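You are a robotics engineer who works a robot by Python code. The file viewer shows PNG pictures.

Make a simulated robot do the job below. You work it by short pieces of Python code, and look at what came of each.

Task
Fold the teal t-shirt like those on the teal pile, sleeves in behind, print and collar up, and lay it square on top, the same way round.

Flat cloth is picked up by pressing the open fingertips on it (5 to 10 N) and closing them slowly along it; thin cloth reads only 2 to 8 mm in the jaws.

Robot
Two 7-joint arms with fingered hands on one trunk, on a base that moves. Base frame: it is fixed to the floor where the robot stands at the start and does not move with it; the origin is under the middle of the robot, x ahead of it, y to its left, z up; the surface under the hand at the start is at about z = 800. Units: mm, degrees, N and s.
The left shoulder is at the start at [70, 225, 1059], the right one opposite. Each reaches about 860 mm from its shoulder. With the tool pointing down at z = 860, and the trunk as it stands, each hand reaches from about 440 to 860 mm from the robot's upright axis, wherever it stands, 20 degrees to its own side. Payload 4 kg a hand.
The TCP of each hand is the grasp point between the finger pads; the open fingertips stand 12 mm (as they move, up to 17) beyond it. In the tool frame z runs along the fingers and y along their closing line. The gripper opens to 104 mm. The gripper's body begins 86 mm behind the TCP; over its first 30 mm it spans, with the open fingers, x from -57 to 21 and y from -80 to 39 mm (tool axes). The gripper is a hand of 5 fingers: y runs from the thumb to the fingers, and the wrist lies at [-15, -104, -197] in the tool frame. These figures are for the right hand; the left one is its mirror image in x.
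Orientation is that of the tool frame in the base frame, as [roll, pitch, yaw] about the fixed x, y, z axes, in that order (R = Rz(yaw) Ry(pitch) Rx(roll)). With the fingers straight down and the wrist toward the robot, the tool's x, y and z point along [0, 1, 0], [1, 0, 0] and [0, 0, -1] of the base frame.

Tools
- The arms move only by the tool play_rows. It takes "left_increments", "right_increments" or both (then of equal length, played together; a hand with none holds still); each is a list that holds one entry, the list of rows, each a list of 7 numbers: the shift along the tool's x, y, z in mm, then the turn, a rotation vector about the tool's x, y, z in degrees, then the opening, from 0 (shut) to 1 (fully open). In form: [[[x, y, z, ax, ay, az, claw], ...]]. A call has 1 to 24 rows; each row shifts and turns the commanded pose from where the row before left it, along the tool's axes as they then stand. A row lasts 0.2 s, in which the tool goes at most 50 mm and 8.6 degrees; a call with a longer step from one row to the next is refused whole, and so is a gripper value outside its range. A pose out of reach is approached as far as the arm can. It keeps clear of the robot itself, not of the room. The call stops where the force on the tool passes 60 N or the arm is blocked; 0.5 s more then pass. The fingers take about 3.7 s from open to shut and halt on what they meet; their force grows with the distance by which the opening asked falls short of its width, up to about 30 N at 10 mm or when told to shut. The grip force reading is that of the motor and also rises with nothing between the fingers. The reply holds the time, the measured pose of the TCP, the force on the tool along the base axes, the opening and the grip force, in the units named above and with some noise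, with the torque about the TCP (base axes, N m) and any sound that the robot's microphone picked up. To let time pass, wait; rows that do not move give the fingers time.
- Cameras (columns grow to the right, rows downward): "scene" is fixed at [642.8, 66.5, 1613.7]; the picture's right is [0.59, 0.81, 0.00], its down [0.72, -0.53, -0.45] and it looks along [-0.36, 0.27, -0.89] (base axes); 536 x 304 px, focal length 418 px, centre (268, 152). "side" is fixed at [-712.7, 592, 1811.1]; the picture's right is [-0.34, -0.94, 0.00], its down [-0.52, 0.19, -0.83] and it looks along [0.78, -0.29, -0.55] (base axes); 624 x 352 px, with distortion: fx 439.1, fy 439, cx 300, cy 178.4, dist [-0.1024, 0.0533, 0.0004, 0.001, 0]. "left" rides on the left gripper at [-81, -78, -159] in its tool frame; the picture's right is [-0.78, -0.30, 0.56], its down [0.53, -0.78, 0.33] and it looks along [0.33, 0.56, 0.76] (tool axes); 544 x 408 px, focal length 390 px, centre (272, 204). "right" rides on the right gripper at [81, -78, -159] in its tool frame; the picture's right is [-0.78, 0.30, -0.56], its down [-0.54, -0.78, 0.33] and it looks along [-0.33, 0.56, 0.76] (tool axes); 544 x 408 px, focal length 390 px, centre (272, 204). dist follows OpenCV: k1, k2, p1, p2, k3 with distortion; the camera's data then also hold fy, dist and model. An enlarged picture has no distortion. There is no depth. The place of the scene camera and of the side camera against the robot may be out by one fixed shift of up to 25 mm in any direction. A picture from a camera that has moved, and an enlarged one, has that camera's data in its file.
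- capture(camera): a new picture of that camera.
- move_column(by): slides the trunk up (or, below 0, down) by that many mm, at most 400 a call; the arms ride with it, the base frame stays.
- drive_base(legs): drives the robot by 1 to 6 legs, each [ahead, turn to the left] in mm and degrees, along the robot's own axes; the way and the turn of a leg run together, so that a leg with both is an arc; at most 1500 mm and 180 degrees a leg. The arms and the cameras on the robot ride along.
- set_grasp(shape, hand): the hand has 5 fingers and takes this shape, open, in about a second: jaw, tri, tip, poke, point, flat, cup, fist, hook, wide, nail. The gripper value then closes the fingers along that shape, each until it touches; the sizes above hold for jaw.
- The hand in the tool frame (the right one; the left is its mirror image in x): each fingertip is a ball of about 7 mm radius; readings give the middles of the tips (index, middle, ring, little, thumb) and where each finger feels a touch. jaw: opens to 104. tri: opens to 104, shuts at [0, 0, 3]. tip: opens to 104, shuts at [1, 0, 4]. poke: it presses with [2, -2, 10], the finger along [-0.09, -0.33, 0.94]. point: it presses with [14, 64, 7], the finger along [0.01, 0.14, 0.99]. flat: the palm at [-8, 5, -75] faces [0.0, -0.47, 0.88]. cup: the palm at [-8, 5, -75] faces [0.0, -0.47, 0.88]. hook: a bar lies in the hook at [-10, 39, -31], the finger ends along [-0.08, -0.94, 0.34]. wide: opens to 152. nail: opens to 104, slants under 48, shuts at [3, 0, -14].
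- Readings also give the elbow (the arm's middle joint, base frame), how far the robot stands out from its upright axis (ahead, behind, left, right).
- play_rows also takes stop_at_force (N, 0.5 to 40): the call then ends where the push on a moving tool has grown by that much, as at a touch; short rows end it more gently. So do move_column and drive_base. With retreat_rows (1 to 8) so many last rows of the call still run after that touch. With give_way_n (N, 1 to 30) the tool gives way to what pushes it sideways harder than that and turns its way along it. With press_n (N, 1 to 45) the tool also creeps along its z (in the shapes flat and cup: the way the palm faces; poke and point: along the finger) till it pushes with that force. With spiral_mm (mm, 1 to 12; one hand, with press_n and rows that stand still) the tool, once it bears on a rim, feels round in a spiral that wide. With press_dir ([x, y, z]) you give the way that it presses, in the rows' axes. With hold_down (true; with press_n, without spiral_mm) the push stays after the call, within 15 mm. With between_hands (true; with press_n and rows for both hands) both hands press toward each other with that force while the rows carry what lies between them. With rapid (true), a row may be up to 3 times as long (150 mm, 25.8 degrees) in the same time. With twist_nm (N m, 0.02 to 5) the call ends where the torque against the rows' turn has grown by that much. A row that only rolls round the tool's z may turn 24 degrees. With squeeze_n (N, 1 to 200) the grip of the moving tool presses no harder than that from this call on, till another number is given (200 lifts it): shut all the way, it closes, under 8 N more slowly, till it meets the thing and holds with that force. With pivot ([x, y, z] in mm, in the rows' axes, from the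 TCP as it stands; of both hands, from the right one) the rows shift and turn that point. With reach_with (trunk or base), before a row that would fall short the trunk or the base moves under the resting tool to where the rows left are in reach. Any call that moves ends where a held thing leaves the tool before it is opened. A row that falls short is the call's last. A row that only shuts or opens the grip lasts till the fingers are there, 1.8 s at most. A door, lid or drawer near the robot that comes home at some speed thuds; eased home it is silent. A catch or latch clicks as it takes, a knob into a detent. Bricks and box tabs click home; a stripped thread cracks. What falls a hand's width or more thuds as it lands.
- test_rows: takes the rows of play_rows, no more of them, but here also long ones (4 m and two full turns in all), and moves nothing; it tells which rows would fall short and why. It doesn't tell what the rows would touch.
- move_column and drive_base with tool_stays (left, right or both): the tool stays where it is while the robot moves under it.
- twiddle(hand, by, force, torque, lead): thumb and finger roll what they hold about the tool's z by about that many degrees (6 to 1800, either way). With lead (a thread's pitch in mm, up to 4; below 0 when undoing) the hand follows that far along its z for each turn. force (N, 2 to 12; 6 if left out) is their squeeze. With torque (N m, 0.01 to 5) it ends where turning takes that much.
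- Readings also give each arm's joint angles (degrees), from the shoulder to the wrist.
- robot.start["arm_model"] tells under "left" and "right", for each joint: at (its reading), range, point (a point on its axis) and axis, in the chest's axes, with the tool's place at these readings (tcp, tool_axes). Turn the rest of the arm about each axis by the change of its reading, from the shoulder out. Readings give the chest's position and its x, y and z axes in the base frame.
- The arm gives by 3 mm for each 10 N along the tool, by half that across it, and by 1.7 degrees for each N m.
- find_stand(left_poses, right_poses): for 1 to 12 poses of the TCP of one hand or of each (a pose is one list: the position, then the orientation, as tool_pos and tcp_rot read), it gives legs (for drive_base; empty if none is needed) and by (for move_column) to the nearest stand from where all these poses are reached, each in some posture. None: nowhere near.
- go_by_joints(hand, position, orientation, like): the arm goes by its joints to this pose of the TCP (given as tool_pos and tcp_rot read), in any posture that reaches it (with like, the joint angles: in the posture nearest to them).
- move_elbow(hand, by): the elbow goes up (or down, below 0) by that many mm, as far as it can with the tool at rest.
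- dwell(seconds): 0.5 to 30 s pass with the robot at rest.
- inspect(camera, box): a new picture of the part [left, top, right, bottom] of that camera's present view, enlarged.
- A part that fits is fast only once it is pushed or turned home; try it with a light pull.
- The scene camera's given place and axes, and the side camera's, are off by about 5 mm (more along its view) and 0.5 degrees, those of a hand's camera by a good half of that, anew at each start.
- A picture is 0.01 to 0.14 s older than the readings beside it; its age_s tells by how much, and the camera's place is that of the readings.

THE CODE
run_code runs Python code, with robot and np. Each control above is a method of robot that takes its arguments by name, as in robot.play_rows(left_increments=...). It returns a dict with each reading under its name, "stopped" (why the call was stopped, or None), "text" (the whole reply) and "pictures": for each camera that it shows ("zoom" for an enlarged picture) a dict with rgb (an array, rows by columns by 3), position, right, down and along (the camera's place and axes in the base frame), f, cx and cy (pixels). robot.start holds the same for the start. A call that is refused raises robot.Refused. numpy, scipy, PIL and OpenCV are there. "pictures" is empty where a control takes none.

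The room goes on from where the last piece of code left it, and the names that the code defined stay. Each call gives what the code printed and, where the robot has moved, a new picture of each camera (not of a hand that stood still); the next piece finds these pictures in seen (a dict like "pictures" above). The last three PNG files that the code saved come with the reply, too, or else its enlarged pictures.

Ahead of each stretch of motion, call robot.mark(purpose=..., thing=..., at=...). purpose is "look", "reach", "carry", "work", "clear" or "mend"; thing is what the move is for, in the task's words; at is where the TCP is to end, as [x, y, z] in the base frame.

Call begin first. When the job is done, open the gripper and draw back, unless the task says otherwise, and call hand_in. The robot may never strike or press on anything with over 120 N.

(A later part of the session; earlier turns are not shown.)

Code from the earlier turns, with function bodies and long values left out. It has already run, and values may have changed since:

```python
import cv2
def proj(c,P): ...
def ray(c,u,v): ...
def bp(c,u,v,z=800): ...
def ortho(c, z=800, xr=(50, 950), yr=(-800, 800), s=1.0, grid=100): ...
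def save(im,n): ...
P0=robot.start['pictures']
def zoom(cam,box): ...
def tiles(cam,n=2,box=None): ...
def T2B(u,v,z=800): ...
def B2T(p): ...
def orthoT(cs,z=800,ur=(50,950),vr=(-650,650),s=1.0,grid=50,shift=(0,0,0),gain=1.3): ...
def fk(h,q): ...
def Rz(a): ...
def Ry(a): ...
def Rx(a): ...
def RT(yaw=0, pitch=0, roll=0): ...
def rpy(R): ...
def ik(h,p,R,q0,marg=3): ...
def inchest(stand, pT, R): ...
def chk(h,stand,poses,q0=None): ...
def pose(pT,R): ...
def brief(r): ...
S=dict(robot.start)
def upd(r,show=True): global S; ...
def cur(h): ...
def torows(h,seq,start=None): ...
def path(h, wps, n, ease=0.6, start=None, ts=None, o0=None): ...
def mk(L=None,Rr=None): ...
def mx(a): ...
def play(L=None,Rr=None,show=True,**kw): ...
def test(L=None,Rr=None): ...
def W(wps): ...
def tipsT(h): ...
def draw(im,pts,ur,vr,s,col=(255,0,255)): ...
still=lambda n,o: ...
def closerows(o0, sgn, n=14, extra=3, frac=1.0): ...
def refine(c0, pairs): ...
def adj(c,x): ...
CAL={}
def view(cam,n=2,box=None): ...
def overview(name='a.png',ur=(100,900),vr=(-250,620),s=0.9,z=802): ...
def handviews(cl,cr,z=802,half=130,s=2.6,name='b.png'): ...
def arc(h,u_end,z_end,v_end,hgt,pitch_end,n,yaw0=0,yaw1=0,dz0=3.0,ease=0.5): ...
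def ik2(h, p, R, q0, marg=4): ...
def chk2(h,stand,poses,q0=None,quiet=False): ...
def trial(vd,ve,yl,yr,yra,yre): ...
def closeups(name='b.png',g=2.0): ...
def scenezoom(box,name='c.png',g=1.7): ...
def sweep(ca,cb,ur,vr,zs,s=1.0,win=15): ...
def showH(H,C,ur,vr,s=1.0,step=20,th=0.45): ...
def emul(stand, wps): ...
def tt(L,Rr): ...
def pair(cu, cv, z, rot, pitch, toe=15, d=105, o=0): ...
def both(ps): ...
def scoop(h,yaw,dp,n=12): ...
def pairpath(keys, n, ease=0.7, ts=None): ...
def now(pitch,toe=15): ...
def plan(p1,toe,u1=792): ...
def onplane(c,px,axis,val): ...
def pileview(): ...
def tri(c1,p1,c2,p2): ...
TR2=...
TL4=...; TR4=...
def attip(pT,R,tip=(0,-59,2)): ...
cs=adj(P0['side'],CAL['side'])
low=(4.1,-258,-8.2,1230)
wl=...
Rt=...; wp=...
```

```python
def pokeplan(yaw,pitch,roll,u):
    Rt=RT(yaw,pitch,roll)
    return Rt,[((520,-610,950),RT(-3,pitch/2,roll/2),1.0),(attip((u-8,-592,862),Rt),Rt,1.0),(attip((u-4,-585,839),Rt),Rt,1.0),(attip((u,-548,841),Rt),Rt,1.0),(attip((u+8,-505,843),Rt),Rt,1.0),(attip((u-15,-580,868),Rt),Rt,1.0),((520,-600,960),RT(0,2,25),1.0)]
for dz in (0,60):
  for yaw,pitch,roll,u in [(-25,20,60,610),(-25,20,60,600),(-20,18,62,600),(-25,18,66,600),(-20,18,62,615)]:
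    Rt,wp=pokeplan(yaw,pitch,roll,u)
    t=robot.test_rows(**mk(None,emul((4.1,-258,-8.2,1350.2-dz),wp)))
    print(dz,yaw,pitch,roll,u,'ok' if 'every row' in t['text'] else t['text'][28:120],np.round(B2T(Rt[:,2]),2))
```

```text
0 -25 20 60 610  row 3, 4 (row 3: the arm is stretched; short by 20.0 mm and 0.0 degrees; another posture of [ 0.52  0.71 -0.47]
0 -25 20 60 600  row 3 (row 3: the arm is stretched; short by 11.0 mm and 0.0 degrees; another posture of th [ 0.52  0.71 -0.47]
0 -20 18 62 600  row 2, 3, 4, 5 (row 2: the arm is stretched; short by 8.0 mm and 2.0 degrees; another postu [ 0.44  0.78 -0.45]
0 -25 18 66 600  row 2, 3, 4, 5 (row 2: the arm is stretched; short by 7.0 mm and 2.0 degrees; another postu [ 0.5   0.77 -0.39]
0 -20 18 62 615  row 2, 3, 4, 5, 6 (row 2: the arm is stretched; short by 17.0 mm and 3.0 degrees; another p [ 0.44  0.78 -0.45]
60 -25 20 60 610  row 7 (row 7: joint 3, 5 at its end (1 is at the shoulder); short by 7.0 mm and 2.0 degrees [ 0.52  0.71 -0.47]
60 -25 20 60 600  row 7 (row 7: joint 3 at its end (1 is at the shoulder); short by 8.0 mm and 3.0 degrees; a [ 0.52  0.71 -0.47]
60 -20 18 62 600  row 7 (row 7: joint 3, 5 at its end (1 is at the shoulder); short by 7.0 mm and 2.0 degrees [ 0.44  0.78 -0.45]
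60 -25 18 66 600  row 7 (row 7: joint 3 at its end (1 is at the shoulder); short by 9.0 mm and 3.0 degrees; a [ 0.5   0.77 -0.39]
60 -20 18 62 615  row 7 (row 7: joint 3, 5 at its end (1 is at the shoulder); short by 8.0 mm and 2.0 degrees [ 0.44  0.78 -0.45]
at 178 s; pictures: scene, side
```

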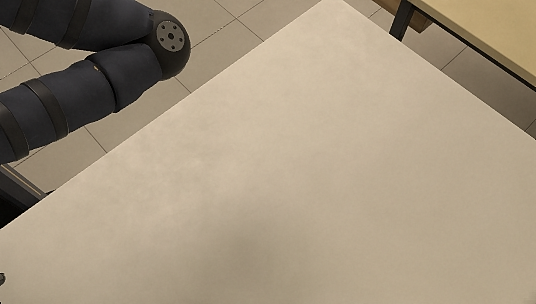

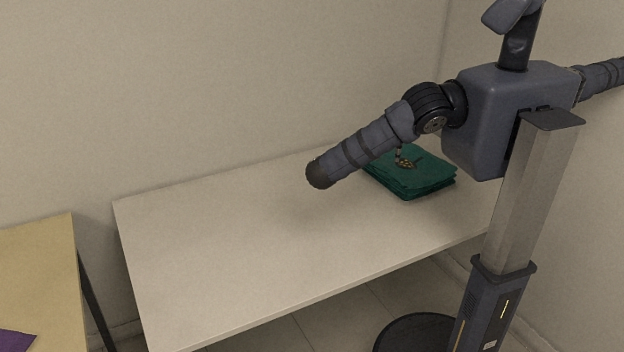

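```python
robot.mark(purpose='mend',thing='tuck the right flap of the teal t-shirt under its top half',at=T2B(665,-535,860).tolist())
r=upd(robot.move_column(by=-60),show=False)
Rt=RT(-20,18,62)
L=path('left',[((455,-290,935),RT(-20,2),.85),((485,-335,880),RT(-15,0),.7),((485,-335,856),RT(-15,0),.7)],18,ease=0.6)
Rr=path('right',[((530,-608,935),RT(-3,9,31),1.0),(attip((607,-594,864),Rt),Rt,1.0),(attip((611,-588,840),Rt),Rt,1.0)],18,ease=0.5,ts=[0,.45,.88,1])
mx(mk(L,Rr));t=test(L,Rr)
if 'every row is in reach' in t['text']:
    r=play(L,Rr)
    r=upd(robot.play_rows(left_increments=still(5,.7),press_n=6,hold_down=True))
    print(np.round(tipsT('right')),B2T(S['right_elbow']))
    ZR=zoom('right',[0,100,440,408]);save(np.clip(cv2.resize(ZR['rgb'],None,fx=2,fy=2,interpolation=cv2.INTER_CUBIC)*2.2,0,255).astype('u1'),'b.png')
    z2=pileview()
```

```text
left_increments 18 max step 17.6 1.4
right_increments 18 max step 27.8 5.5
every row is in reach
left fingertips at the last pose, as now bent (base frame): [[578.0, -287.0, 852.0], [582.0, -270.0, 851.0], [585.0, -255.0, 855.0], [581.0, -239.0, 872.0], [463.0, -265.0, 853.0]]
right fingertips at the last pose, as now bent (base frame): [[785.0, -530.0, 880.0], [789.0, -539.0, 865.0], [791.0, -551.0, 853.0], [784.0, -574.0, 848.0], [676.0, -508.0, 840.0]]
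t 183.1 stopped None
left T [ 485.6 -335.2  858.8] ypr [-15.1   0.2   0. ] F [0.1, 0.7, 7.4] gap 74.5 grip 0.1 q [31.0, 15.0, -63.0, 99.0, 4.0, -80.0, 58.0]
right T [ 661.3 -608.4  858.3] ypr [-19.9  18.1  61.8] F [0.9, 1.4, -2.2] gap 103.7 grip 0.1 q [56.0, 25.0, -123.0, 19.0, -115.0, -52.0, -81.0]
base T [   4.1 -258. ] -8.2 chest z 1290.0
t 184.6 stopped None
left T [ 485.3 -335.1  859.1] ypr [-15.1   0.2   0.2] F [0.9, 0.5, 6.4] gap 74.2 grip 0.0 q [31.0, 15.0, -63.0, 99.0, 3.0, -80.0, 58.0]
right T [ 661.2 -608.7  858.6] ypr [-19.9  18.1  61.8] F [-1.2, 0.4, -3.2] gap 103.7 grip 0.0 q [56.0, 25.0, -123.0, 19.0, -115.0, -52.0, -81.0]
base T [   4.1 -258. ] -8.2 chest z 1289.9
[[ 714. -622.  880.]
 [ 716. -630.  866.]
 [ 717. -644.  853.]
 [ 708. -665.  848.]
 [ 609. -587.  839.]] [ 270.43882317 -644.76417621 1108.        ]
at 185 s; pictures: scene, right, left, side, b.png, a.png
```

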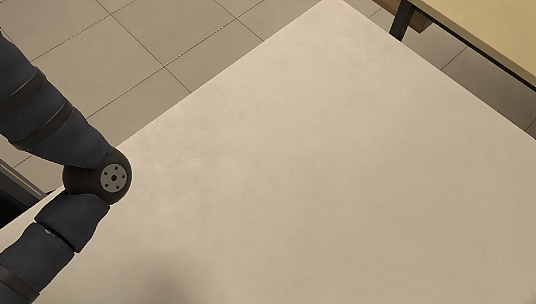

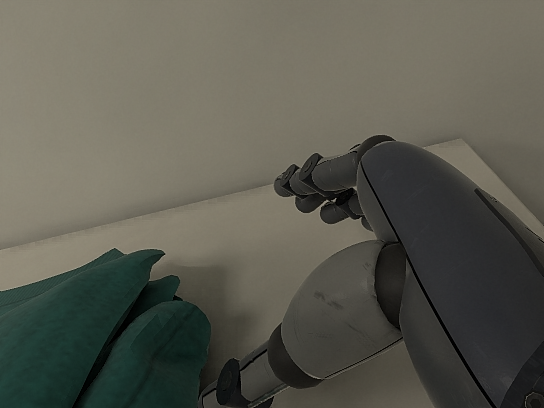

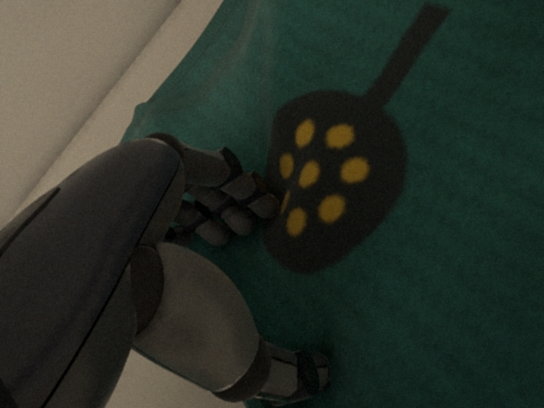

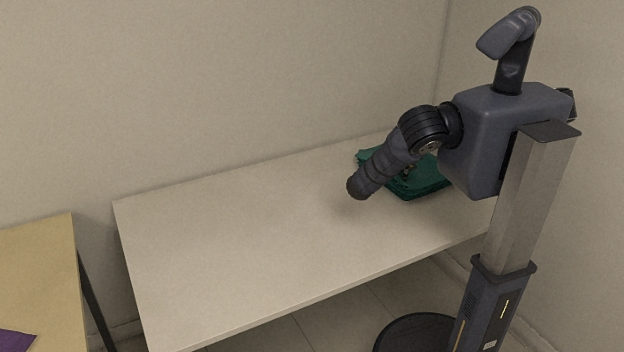

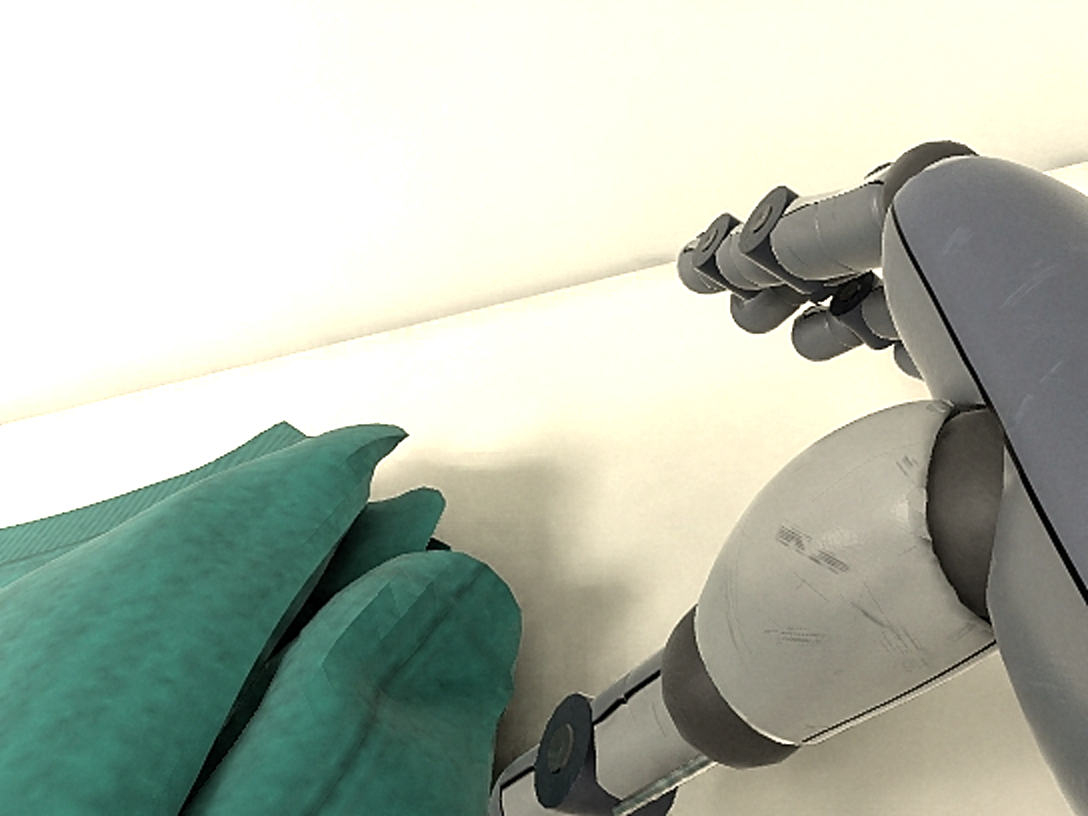

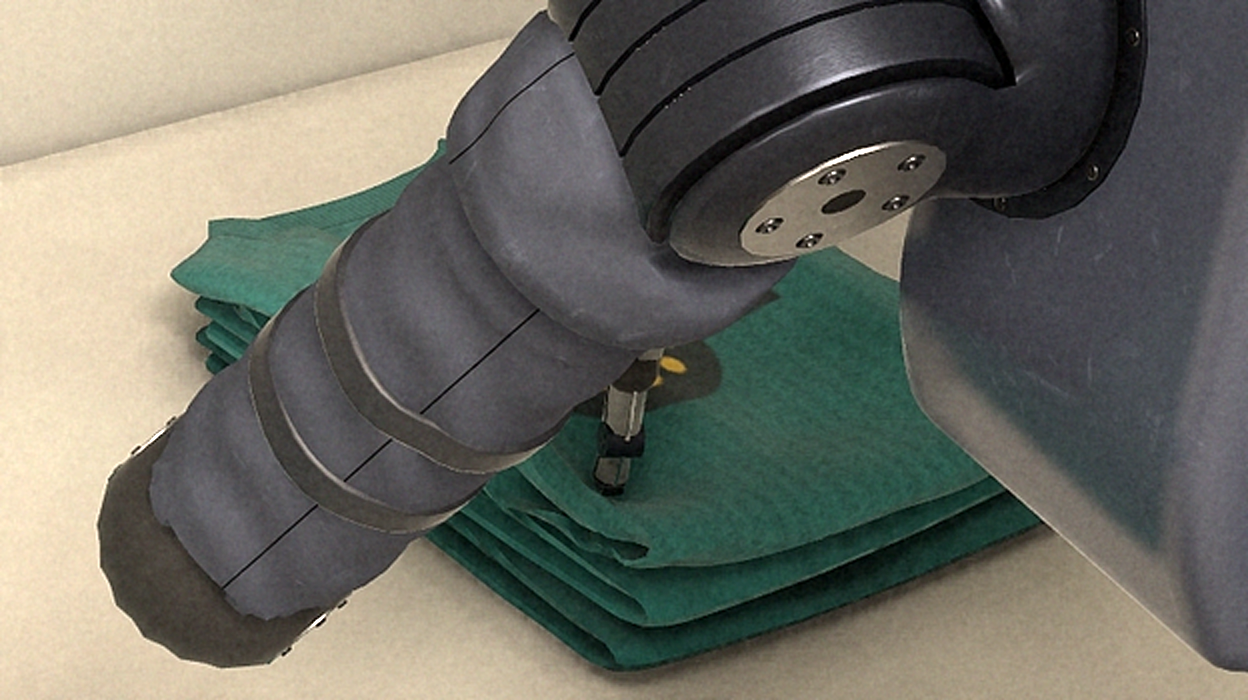

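```python
Rr=path('right',[(attip((613,-568,840),Rt),Rt,1.0),(attip((617,-545,845),Rt),Rt,1.0),(attip((624,-507,846),Rt),Rt,1.0)],13,ease=0.3)
mx(mk(None,Rr));t=test(None,Rr)
if 'every row is in reach' in t['text']:
    r=play(None,Rr)
    print(np.round(tipsT('right')))
    ZR=zoom('right',[0,100,440,408]);save(np.clip(cv2.resize(ZR['rgb'],None,fx=2,fy=2,interpolation=cv2.INTER_CUBIC)*2.2,0,255).astype('u1'),'b.png')
    z2=pileview()
```

```text
right_increments 13 max step 7.5 0.1
every row is in reach
right fingertips at the last pose, as now bent (base frame): [[790.0, -448.0, 886.0], [794.0, -456.0, 872.0], [796.0, -469.0, 860.0], [789.0, -492.0, 854.0], [681.0, -426.0, 846.0]]
t 187.9 stopped None
left T [ 485.3 -334.5  859. ] ypr [-14.9   0.2   0.2] F [1.6, 1.7, 5.1] gap 55.6 grip 0.8 q [31.0, 15.0, -63.0, 99.0, 3.0, -80.0, 58.0]
right T [ 676.1 -527.6  866. ] ypr [-19.6  17.4  61.9] F [-2.5, -1.5, -1.2] gap 97.0 grip 0.0 q [60.0, 26.0, -116.0, 38.0, -110.0, -40.0, -98.0]
base T [   4.1 -258. ] -8.2 chest z 1289.9
[[ 729. -541.  887.]
 [ 731. -549.  872.]
 [ 732. -562.  859.]
 [ 723. -584.  855.]
 [ 621. -506.  852.]]
at 189 s; pictures: scene, right, left, side, b.png, a.png
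```

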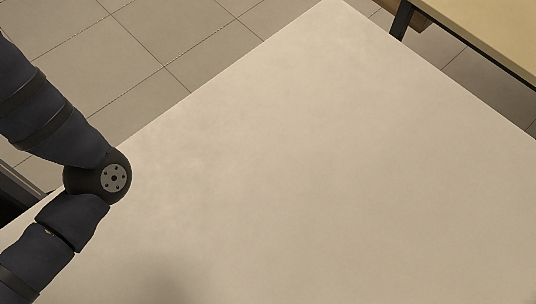

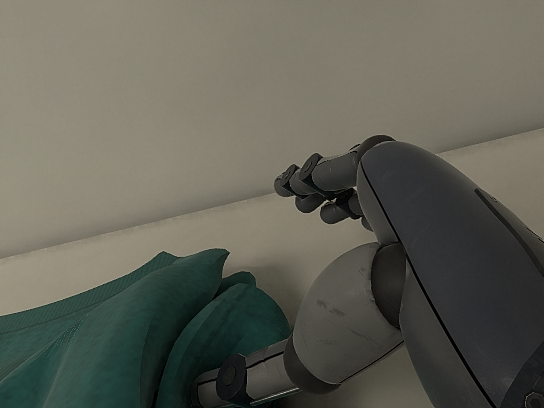

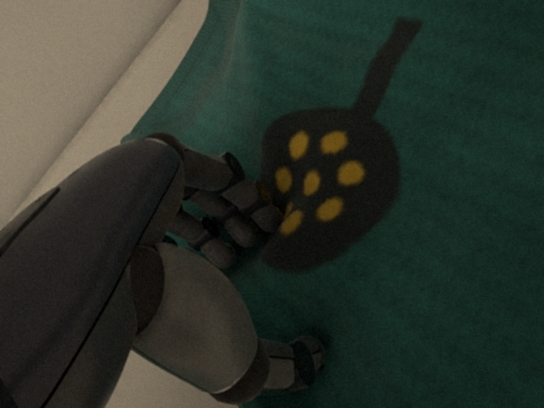

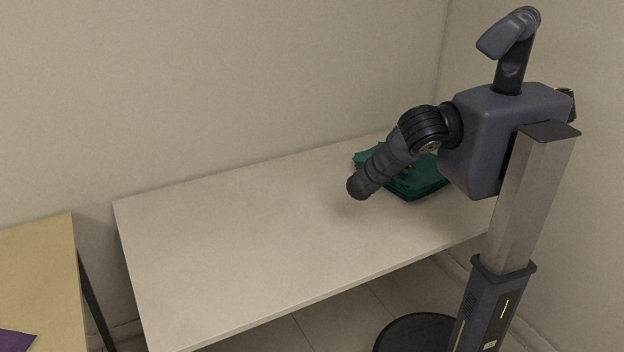

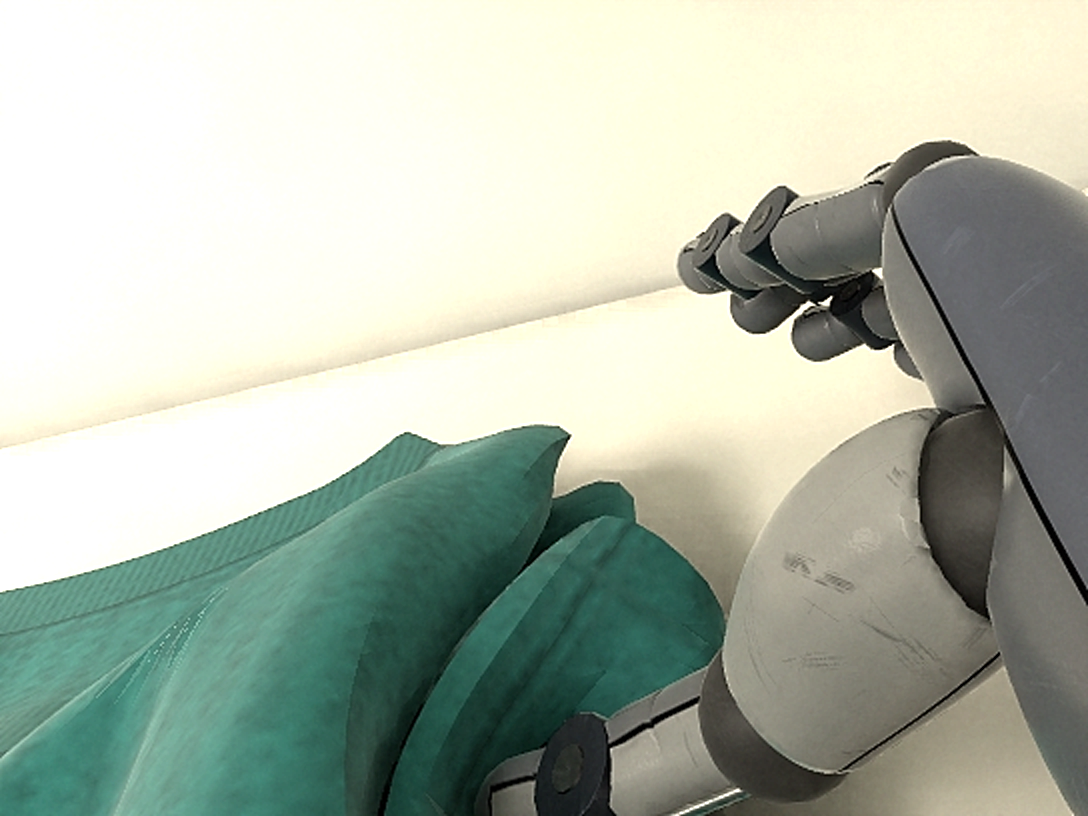

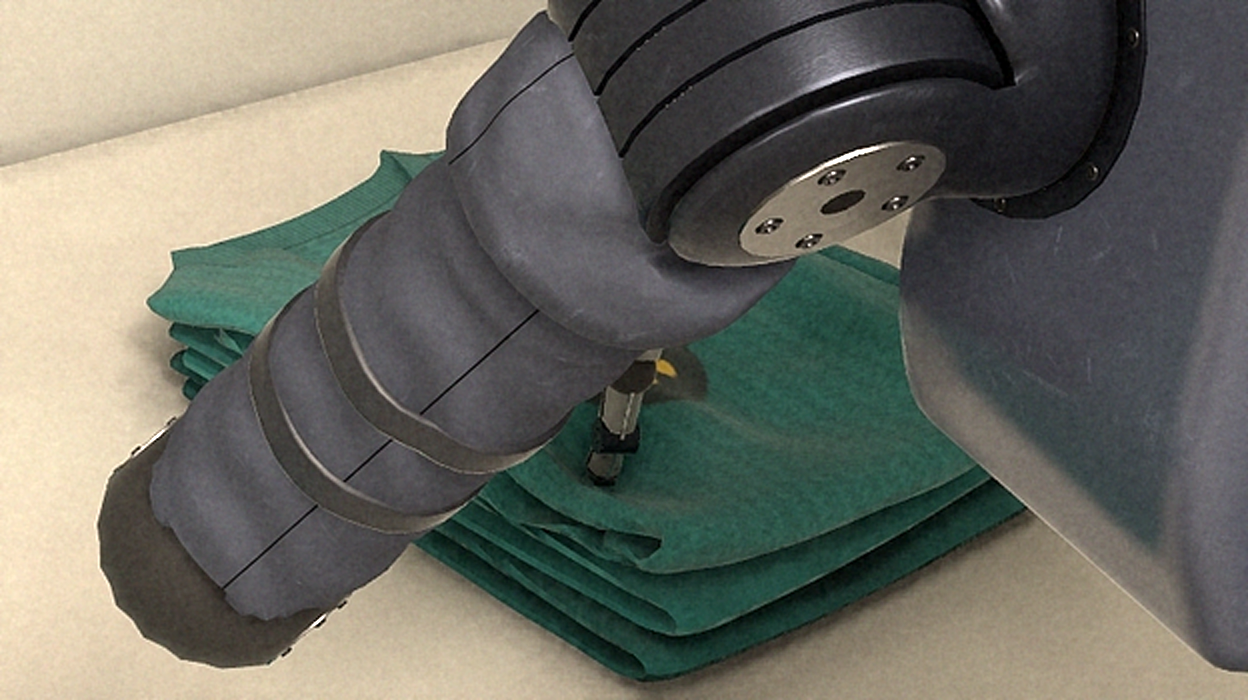

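```python
robot.mark(purpose='clear',thing='folded teal t-shirt on the pile',at=T2B(440,-585,1030).tolist())
Rr=path('right',[(attip((618,-520,863),Rt),Rt,1.0),(attip((600,-570,885),Rt),Rt,1.0),((540,-590,965),RT(0,10,30),1.0),((440,-575,1035),RT(15,5,3),1.0)],19,ease=0.4,ts=[0,.17,.33,.66,1])
L=path('left',[((485,-334.5,859.5),RT(-15,0),.7),((485,-334,893),RT(-15,0),.7),((400,-215,1035),RT(-30,5),1.0)],19,ease=0.4,ts=[0,.33,.55,1])
mx(mk(L,Rr));t=test(L,Rr)
def assess():
    global TR4,TL4,z2
    TR4=tiles('right',2,(0,0,360,400));TL4=tiles('left',2,(220,0,544,330));z2=pileview()
    ur,vr=(320,790),(-610,-200)
    save(np.hstack([orthoT(c,z=842,ur=ur,vr=vr,s=1.85,grid=20,gain=g) for c,g in((TL4,2.2),(TR4,2.0))]),'c.png')
    ZR=zoom('right',[0,20,400,400]);save(np.clip(cv2.resize(ZR['rgb'],None,fx=2,fy=2,interpolation=cv2.INTER_CUBIC)*2.2,0,255).astype('u1'),'b.png')
if 'every row is in reach' in t['text']:
    r=play(L,Rr);print(B2T(S['right_elbow']));assess()
```

```text
left_increments 19 max step 28.1 2.2
right_increments 19 max step 28.9 6.7
left hand would fall short: row 19 (row 19: joint 4 at its end (1 is at the shoulder); short by 4.0 mm and 0.0 degrees; the last pose is in reach with the trunk moved by 50.0 mm; with reach_with the robot looks for a place from which the rows are in reach)
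left fingertips at the last pose, as now bent (base frame): [[453.0, -183.0, 1031.0], [460.0, -168.0, 1031.0], [461.0, -151.0, 1034.0], [468.0, -137.0, 1046.0], [390.0, -150.0, 1026.0]]
right fingertips at the last pose, as now bent (base frame): [[557.0, -488.0, 1035.0], [565.0, -504.0, 1033.0], [572.0, -520.0, 1036.0], [573.0, -536.0, 1054.0], [451.0, -531.0, 1026.0]]
at 189 s; pictures: scene, side
```

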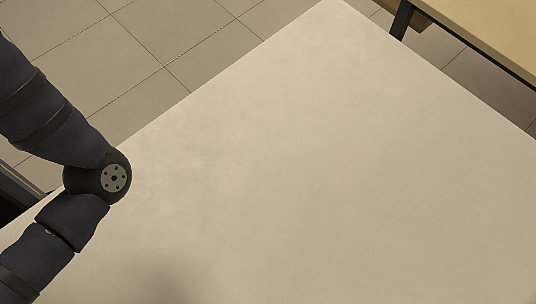

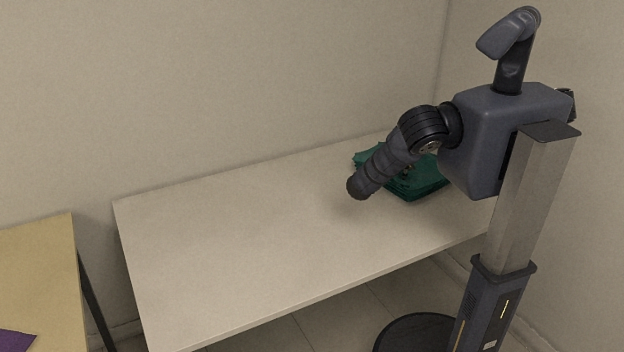

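```python
L=path('left',[((485,-334.5,859.5),RT(-15,0),.7),((485,-334,893),RT(-15,0),.7),((425,-215,1030),RT(-32,3),1.0)],19,ease=0.4,ts=[0,.33,.55,1])
t=test(L,Rr)
if 'every row is in reach' in t['text']:
    r=play(L,Rr);print(B2T(S['right_elbow']));assess()
```

```text
every row is in reach
left fingertips at the last pose, as now bent (base frame): [[477.0, -182.0, 1025.0], [485.0, -167.0, 1025.0], [486.0, -149.0, 1028.0], [494.0, -136.0, 1040.0], [415.0, -146.0, 1022.0]]
right fingertips at the last pose, as now bent (base frame): [[557.0, -488.0, 1035.0], [565.0, -504.0, 1033.0], [572.0, -520.0, 1036.0], [573.0, -536.0, 1054.0], [451.0, -531.0, 1026.0]]
t 192.9 stopped None
left T [ 425.1 -214.9 1026.7] ypr [-32.2   2.7  -0.2] F [0.1, 0.3, -0.6] gap 97.0 grip 0.0 q [35.0, 40.0, -48.0, 139.0, 32.0, -90.0, 44.0]
right T [ 438.7 -573.7 1031.5] ypr [14.6  5.5  3.1] F [-2.3, -0.1, -3.6] gap 103.3 grip 0.0 q [105.0, 76.0, -121.0, 126.0, -125.0, 37.0, -135.0]
base T [   4.1 -258. ] -8.2 chest z 1290.1
[  93.31712508 -815.45074294 1304.        ]
at 196 s; pictures: scene, right, left, side, a.png, c.png, b.png
```

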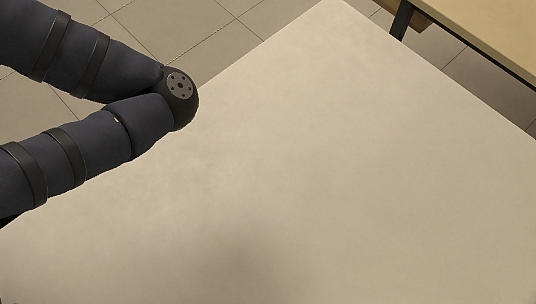

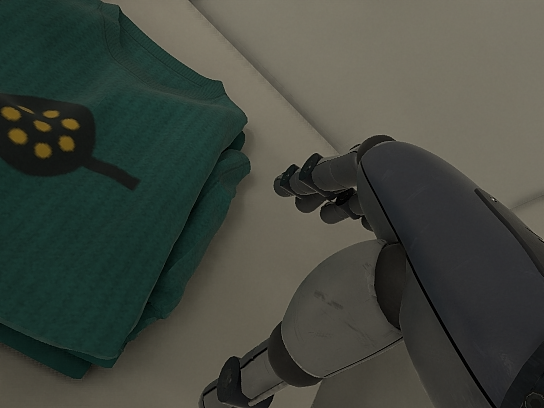

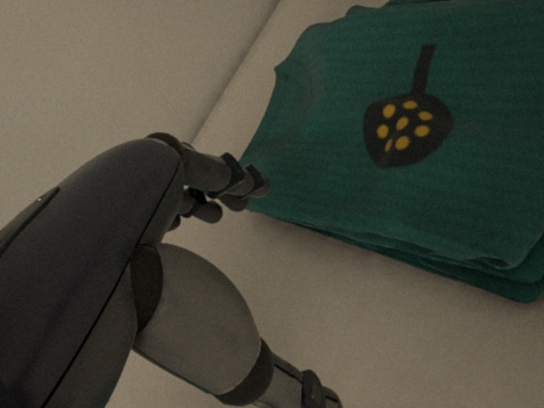

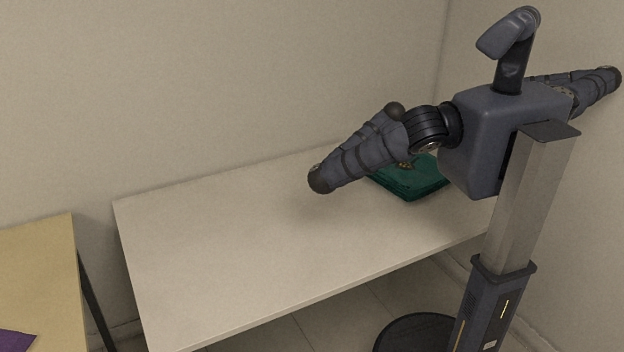

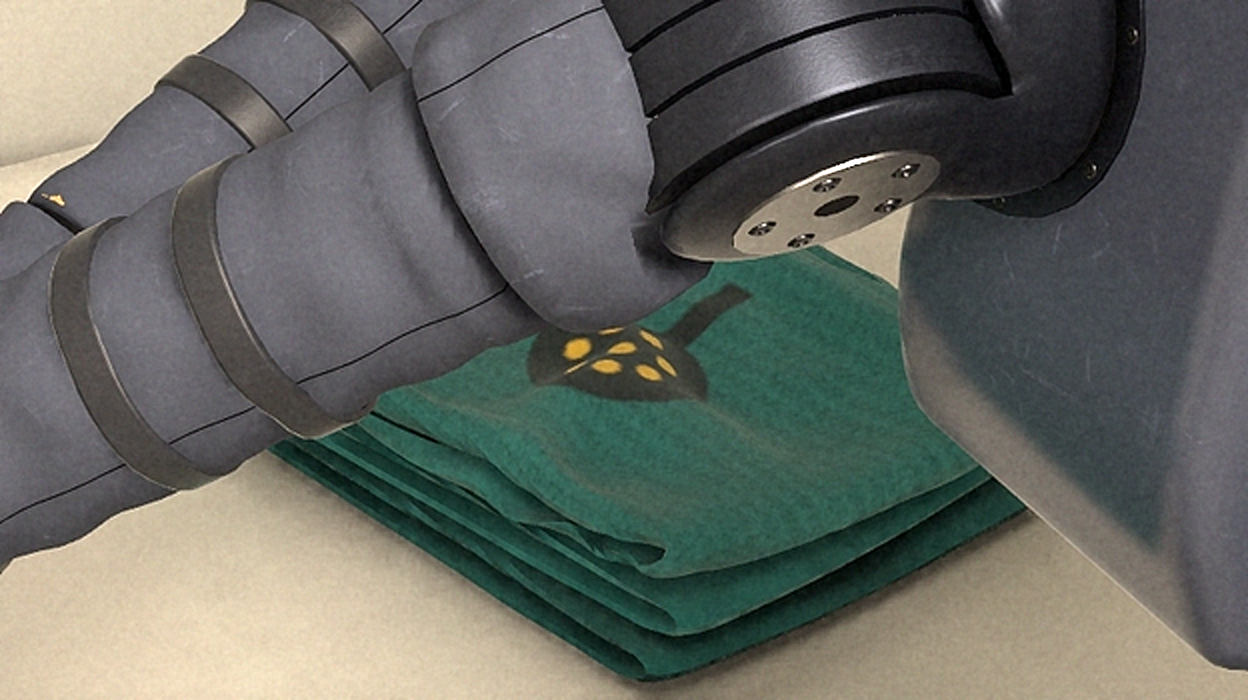

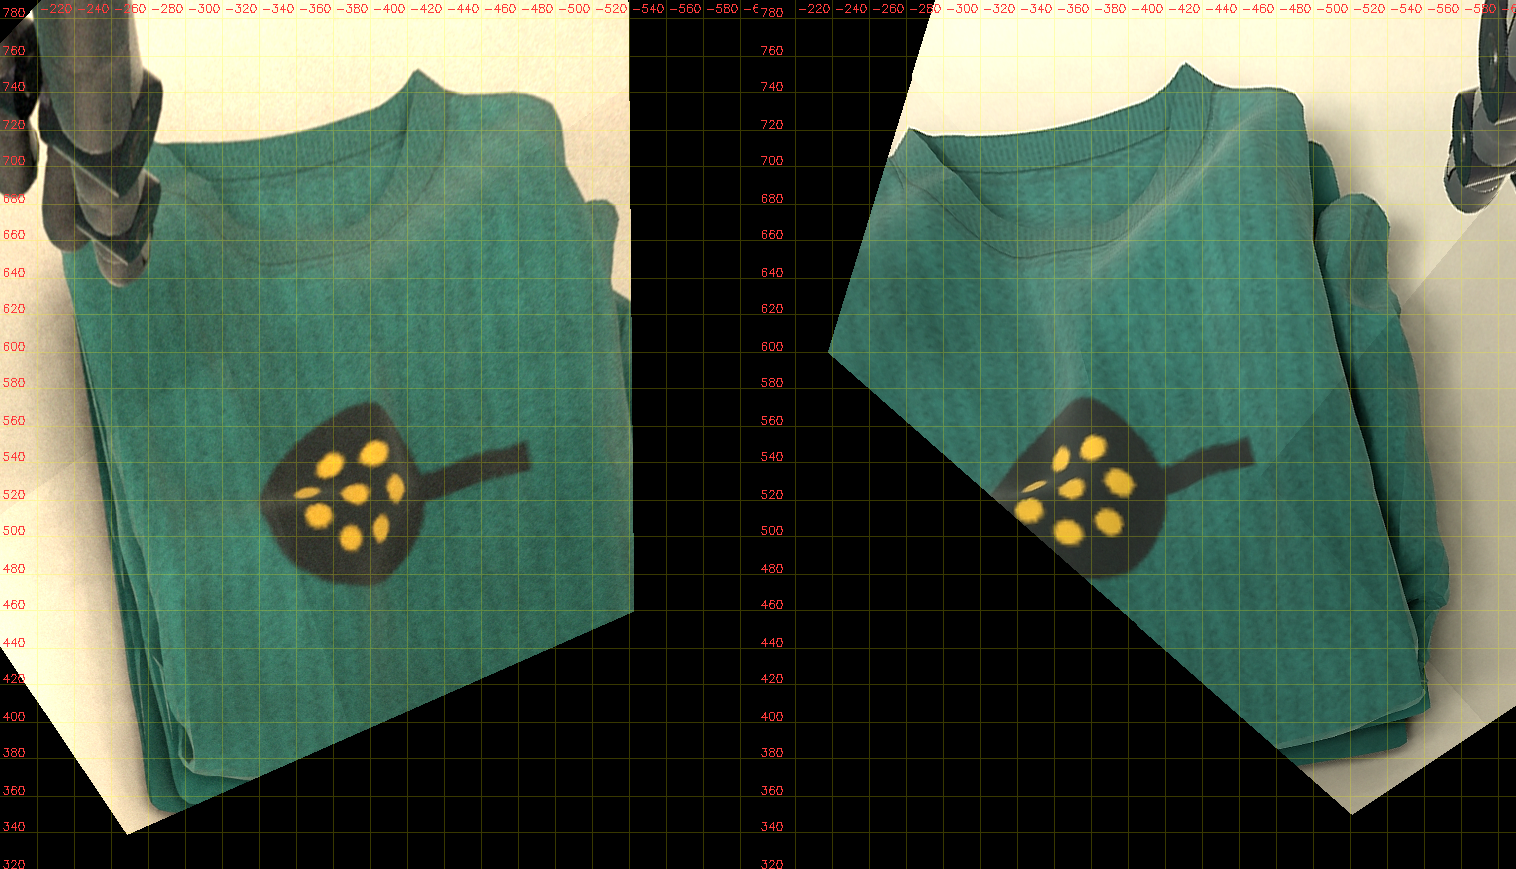

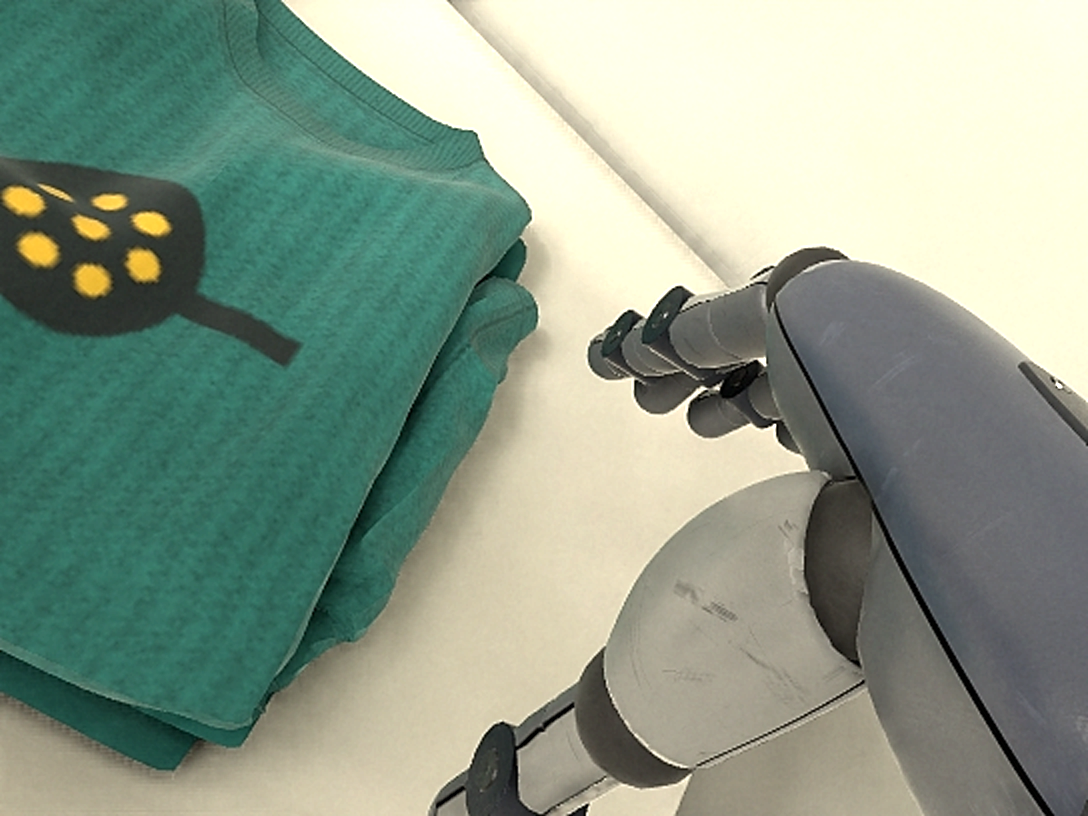

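```python
import inspect as _i
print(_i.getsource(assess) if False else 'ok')
try:
    assess()
except Exception as e:
    print('err',e)
print(S['text'] if 'text' in S else S)
```

```text
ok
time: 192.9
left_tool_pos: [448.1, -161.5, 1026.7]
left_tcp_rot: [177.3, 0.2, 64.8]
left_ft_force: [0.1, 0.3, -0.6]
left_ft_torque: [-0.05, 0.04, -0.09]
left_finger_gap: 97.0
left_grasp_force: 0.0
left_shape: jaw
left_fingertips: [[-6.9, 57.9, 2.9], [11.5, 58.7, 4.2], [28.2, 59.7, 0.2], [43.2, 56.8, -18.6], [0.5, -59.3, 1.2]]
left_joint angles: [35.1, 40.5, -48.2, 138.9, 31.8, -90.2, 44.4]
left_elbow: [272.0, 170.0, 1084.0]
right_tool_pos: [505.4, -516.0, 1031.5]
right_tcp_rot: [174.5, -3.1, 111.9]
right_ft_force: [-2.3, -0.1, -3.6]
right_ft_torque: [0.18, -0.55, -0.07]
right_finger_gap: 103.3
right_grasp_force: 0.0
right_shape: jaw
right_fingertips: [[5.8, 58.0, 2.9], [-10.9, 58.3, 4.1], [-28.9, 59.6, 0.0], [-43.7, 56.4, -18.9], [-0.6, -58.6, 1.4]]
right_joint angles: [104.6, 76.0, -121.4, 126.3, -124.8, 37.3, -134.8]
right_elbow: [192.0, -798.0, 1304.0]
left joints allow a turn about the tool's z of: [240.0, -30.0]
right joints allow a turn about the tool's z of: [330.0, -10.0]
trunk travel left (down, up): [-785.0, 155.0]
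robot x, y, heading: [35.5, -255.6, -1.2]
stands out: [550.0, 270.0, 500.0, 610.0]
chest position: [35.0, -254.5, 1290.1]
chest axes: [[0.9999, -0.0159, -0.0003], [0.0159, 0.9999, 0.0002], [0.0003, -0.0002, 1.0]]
at 200 s; pictures: a.png, c.png, b.png
```

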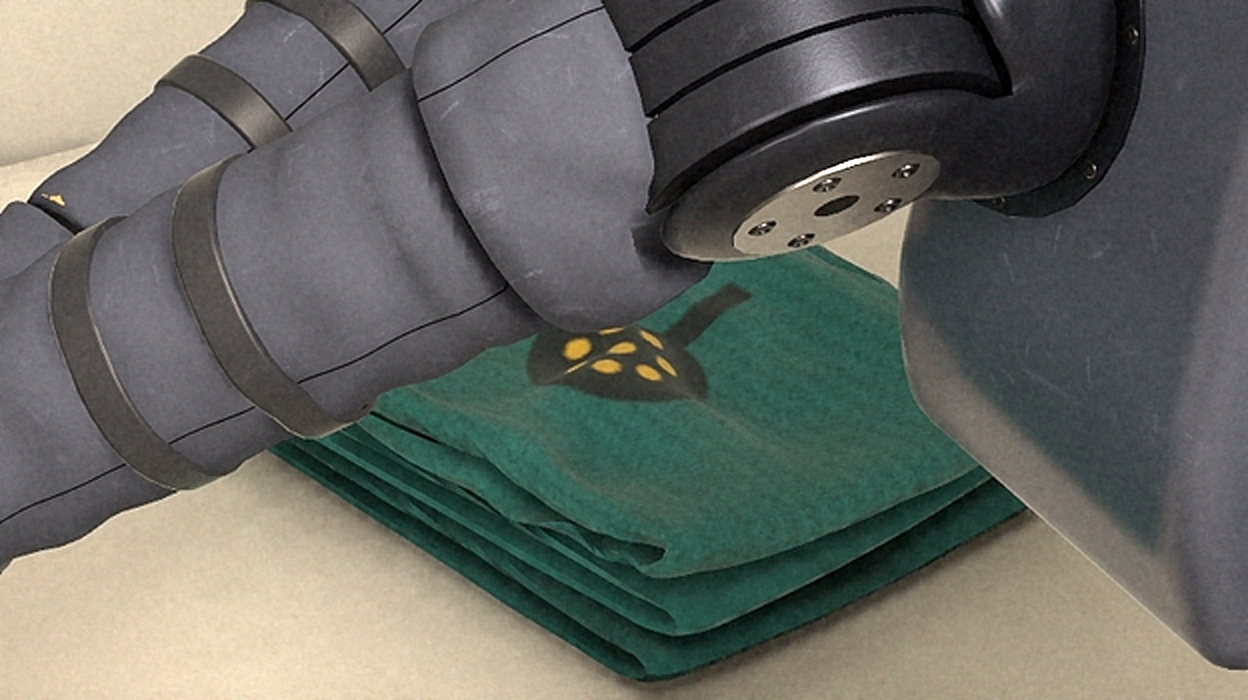

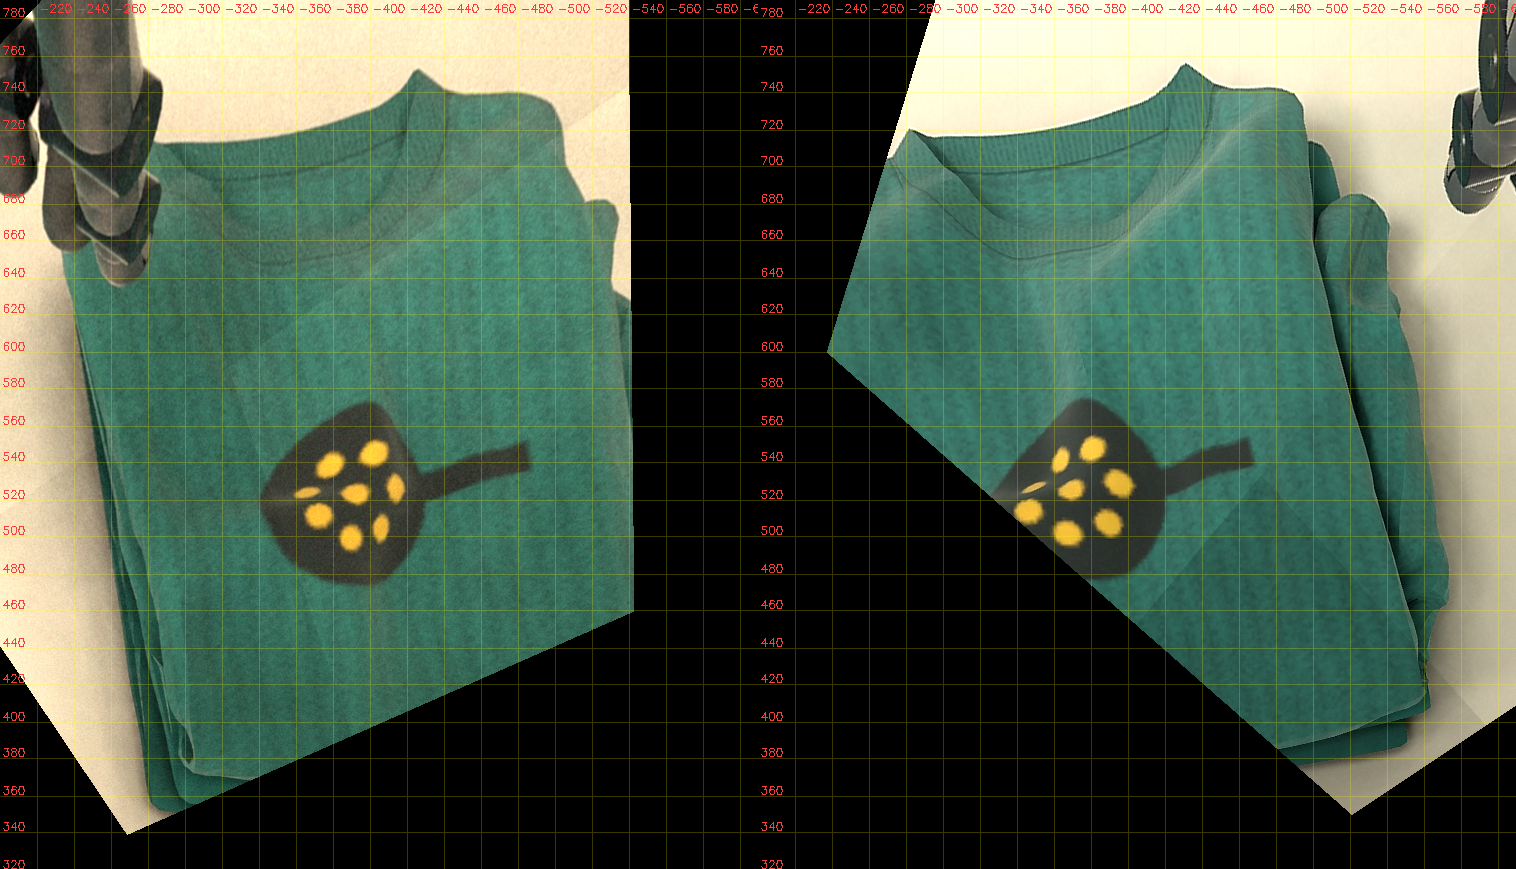

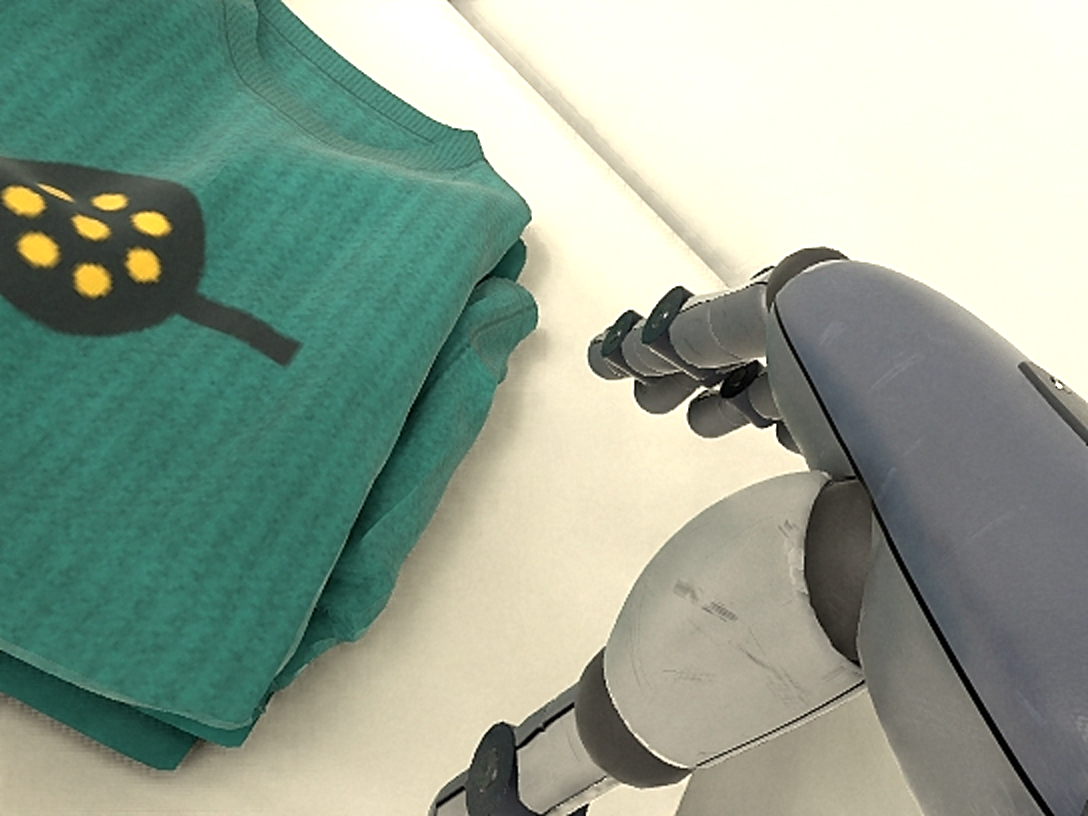

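```python
from PIL import Image
import numpy as np, cv2
sc=robot.capture(camera='scene')['pictures']['scene']
sd=robot.capture(camera='side')['pictures']['side']
s0=robot.start['pictures']['scene']['rgb']; d0=robot.start['pictures']['side']['rgb']
A=np.vstack([cv2.resize(np.asarray(s0),None,fx=2,fy=2,interpolation=cv2.INTER_CUBIC),cv2.resize(np.asarray(sc['rgb']),None,fx=2,fy=2,interpolation=cv2.INTER_CUBIC)])
B=np.vstack([cv2.resize(np.asarray(d0),None,fx=2,fy=2,interpolation=cv2.INTER_CUBIC),cv2.resize(np.asarray(sd['rgb']),None,fx=2,fy=2,interpolation=cv2.INTER_CUBIC)])
Image.fromarray(A.astype(np.uint8)).save('a.png');Image.fromarray(B.astype(np.uint8)).save('b.png')
```

```text
at 203 s; pictures: a.png, b.png
```

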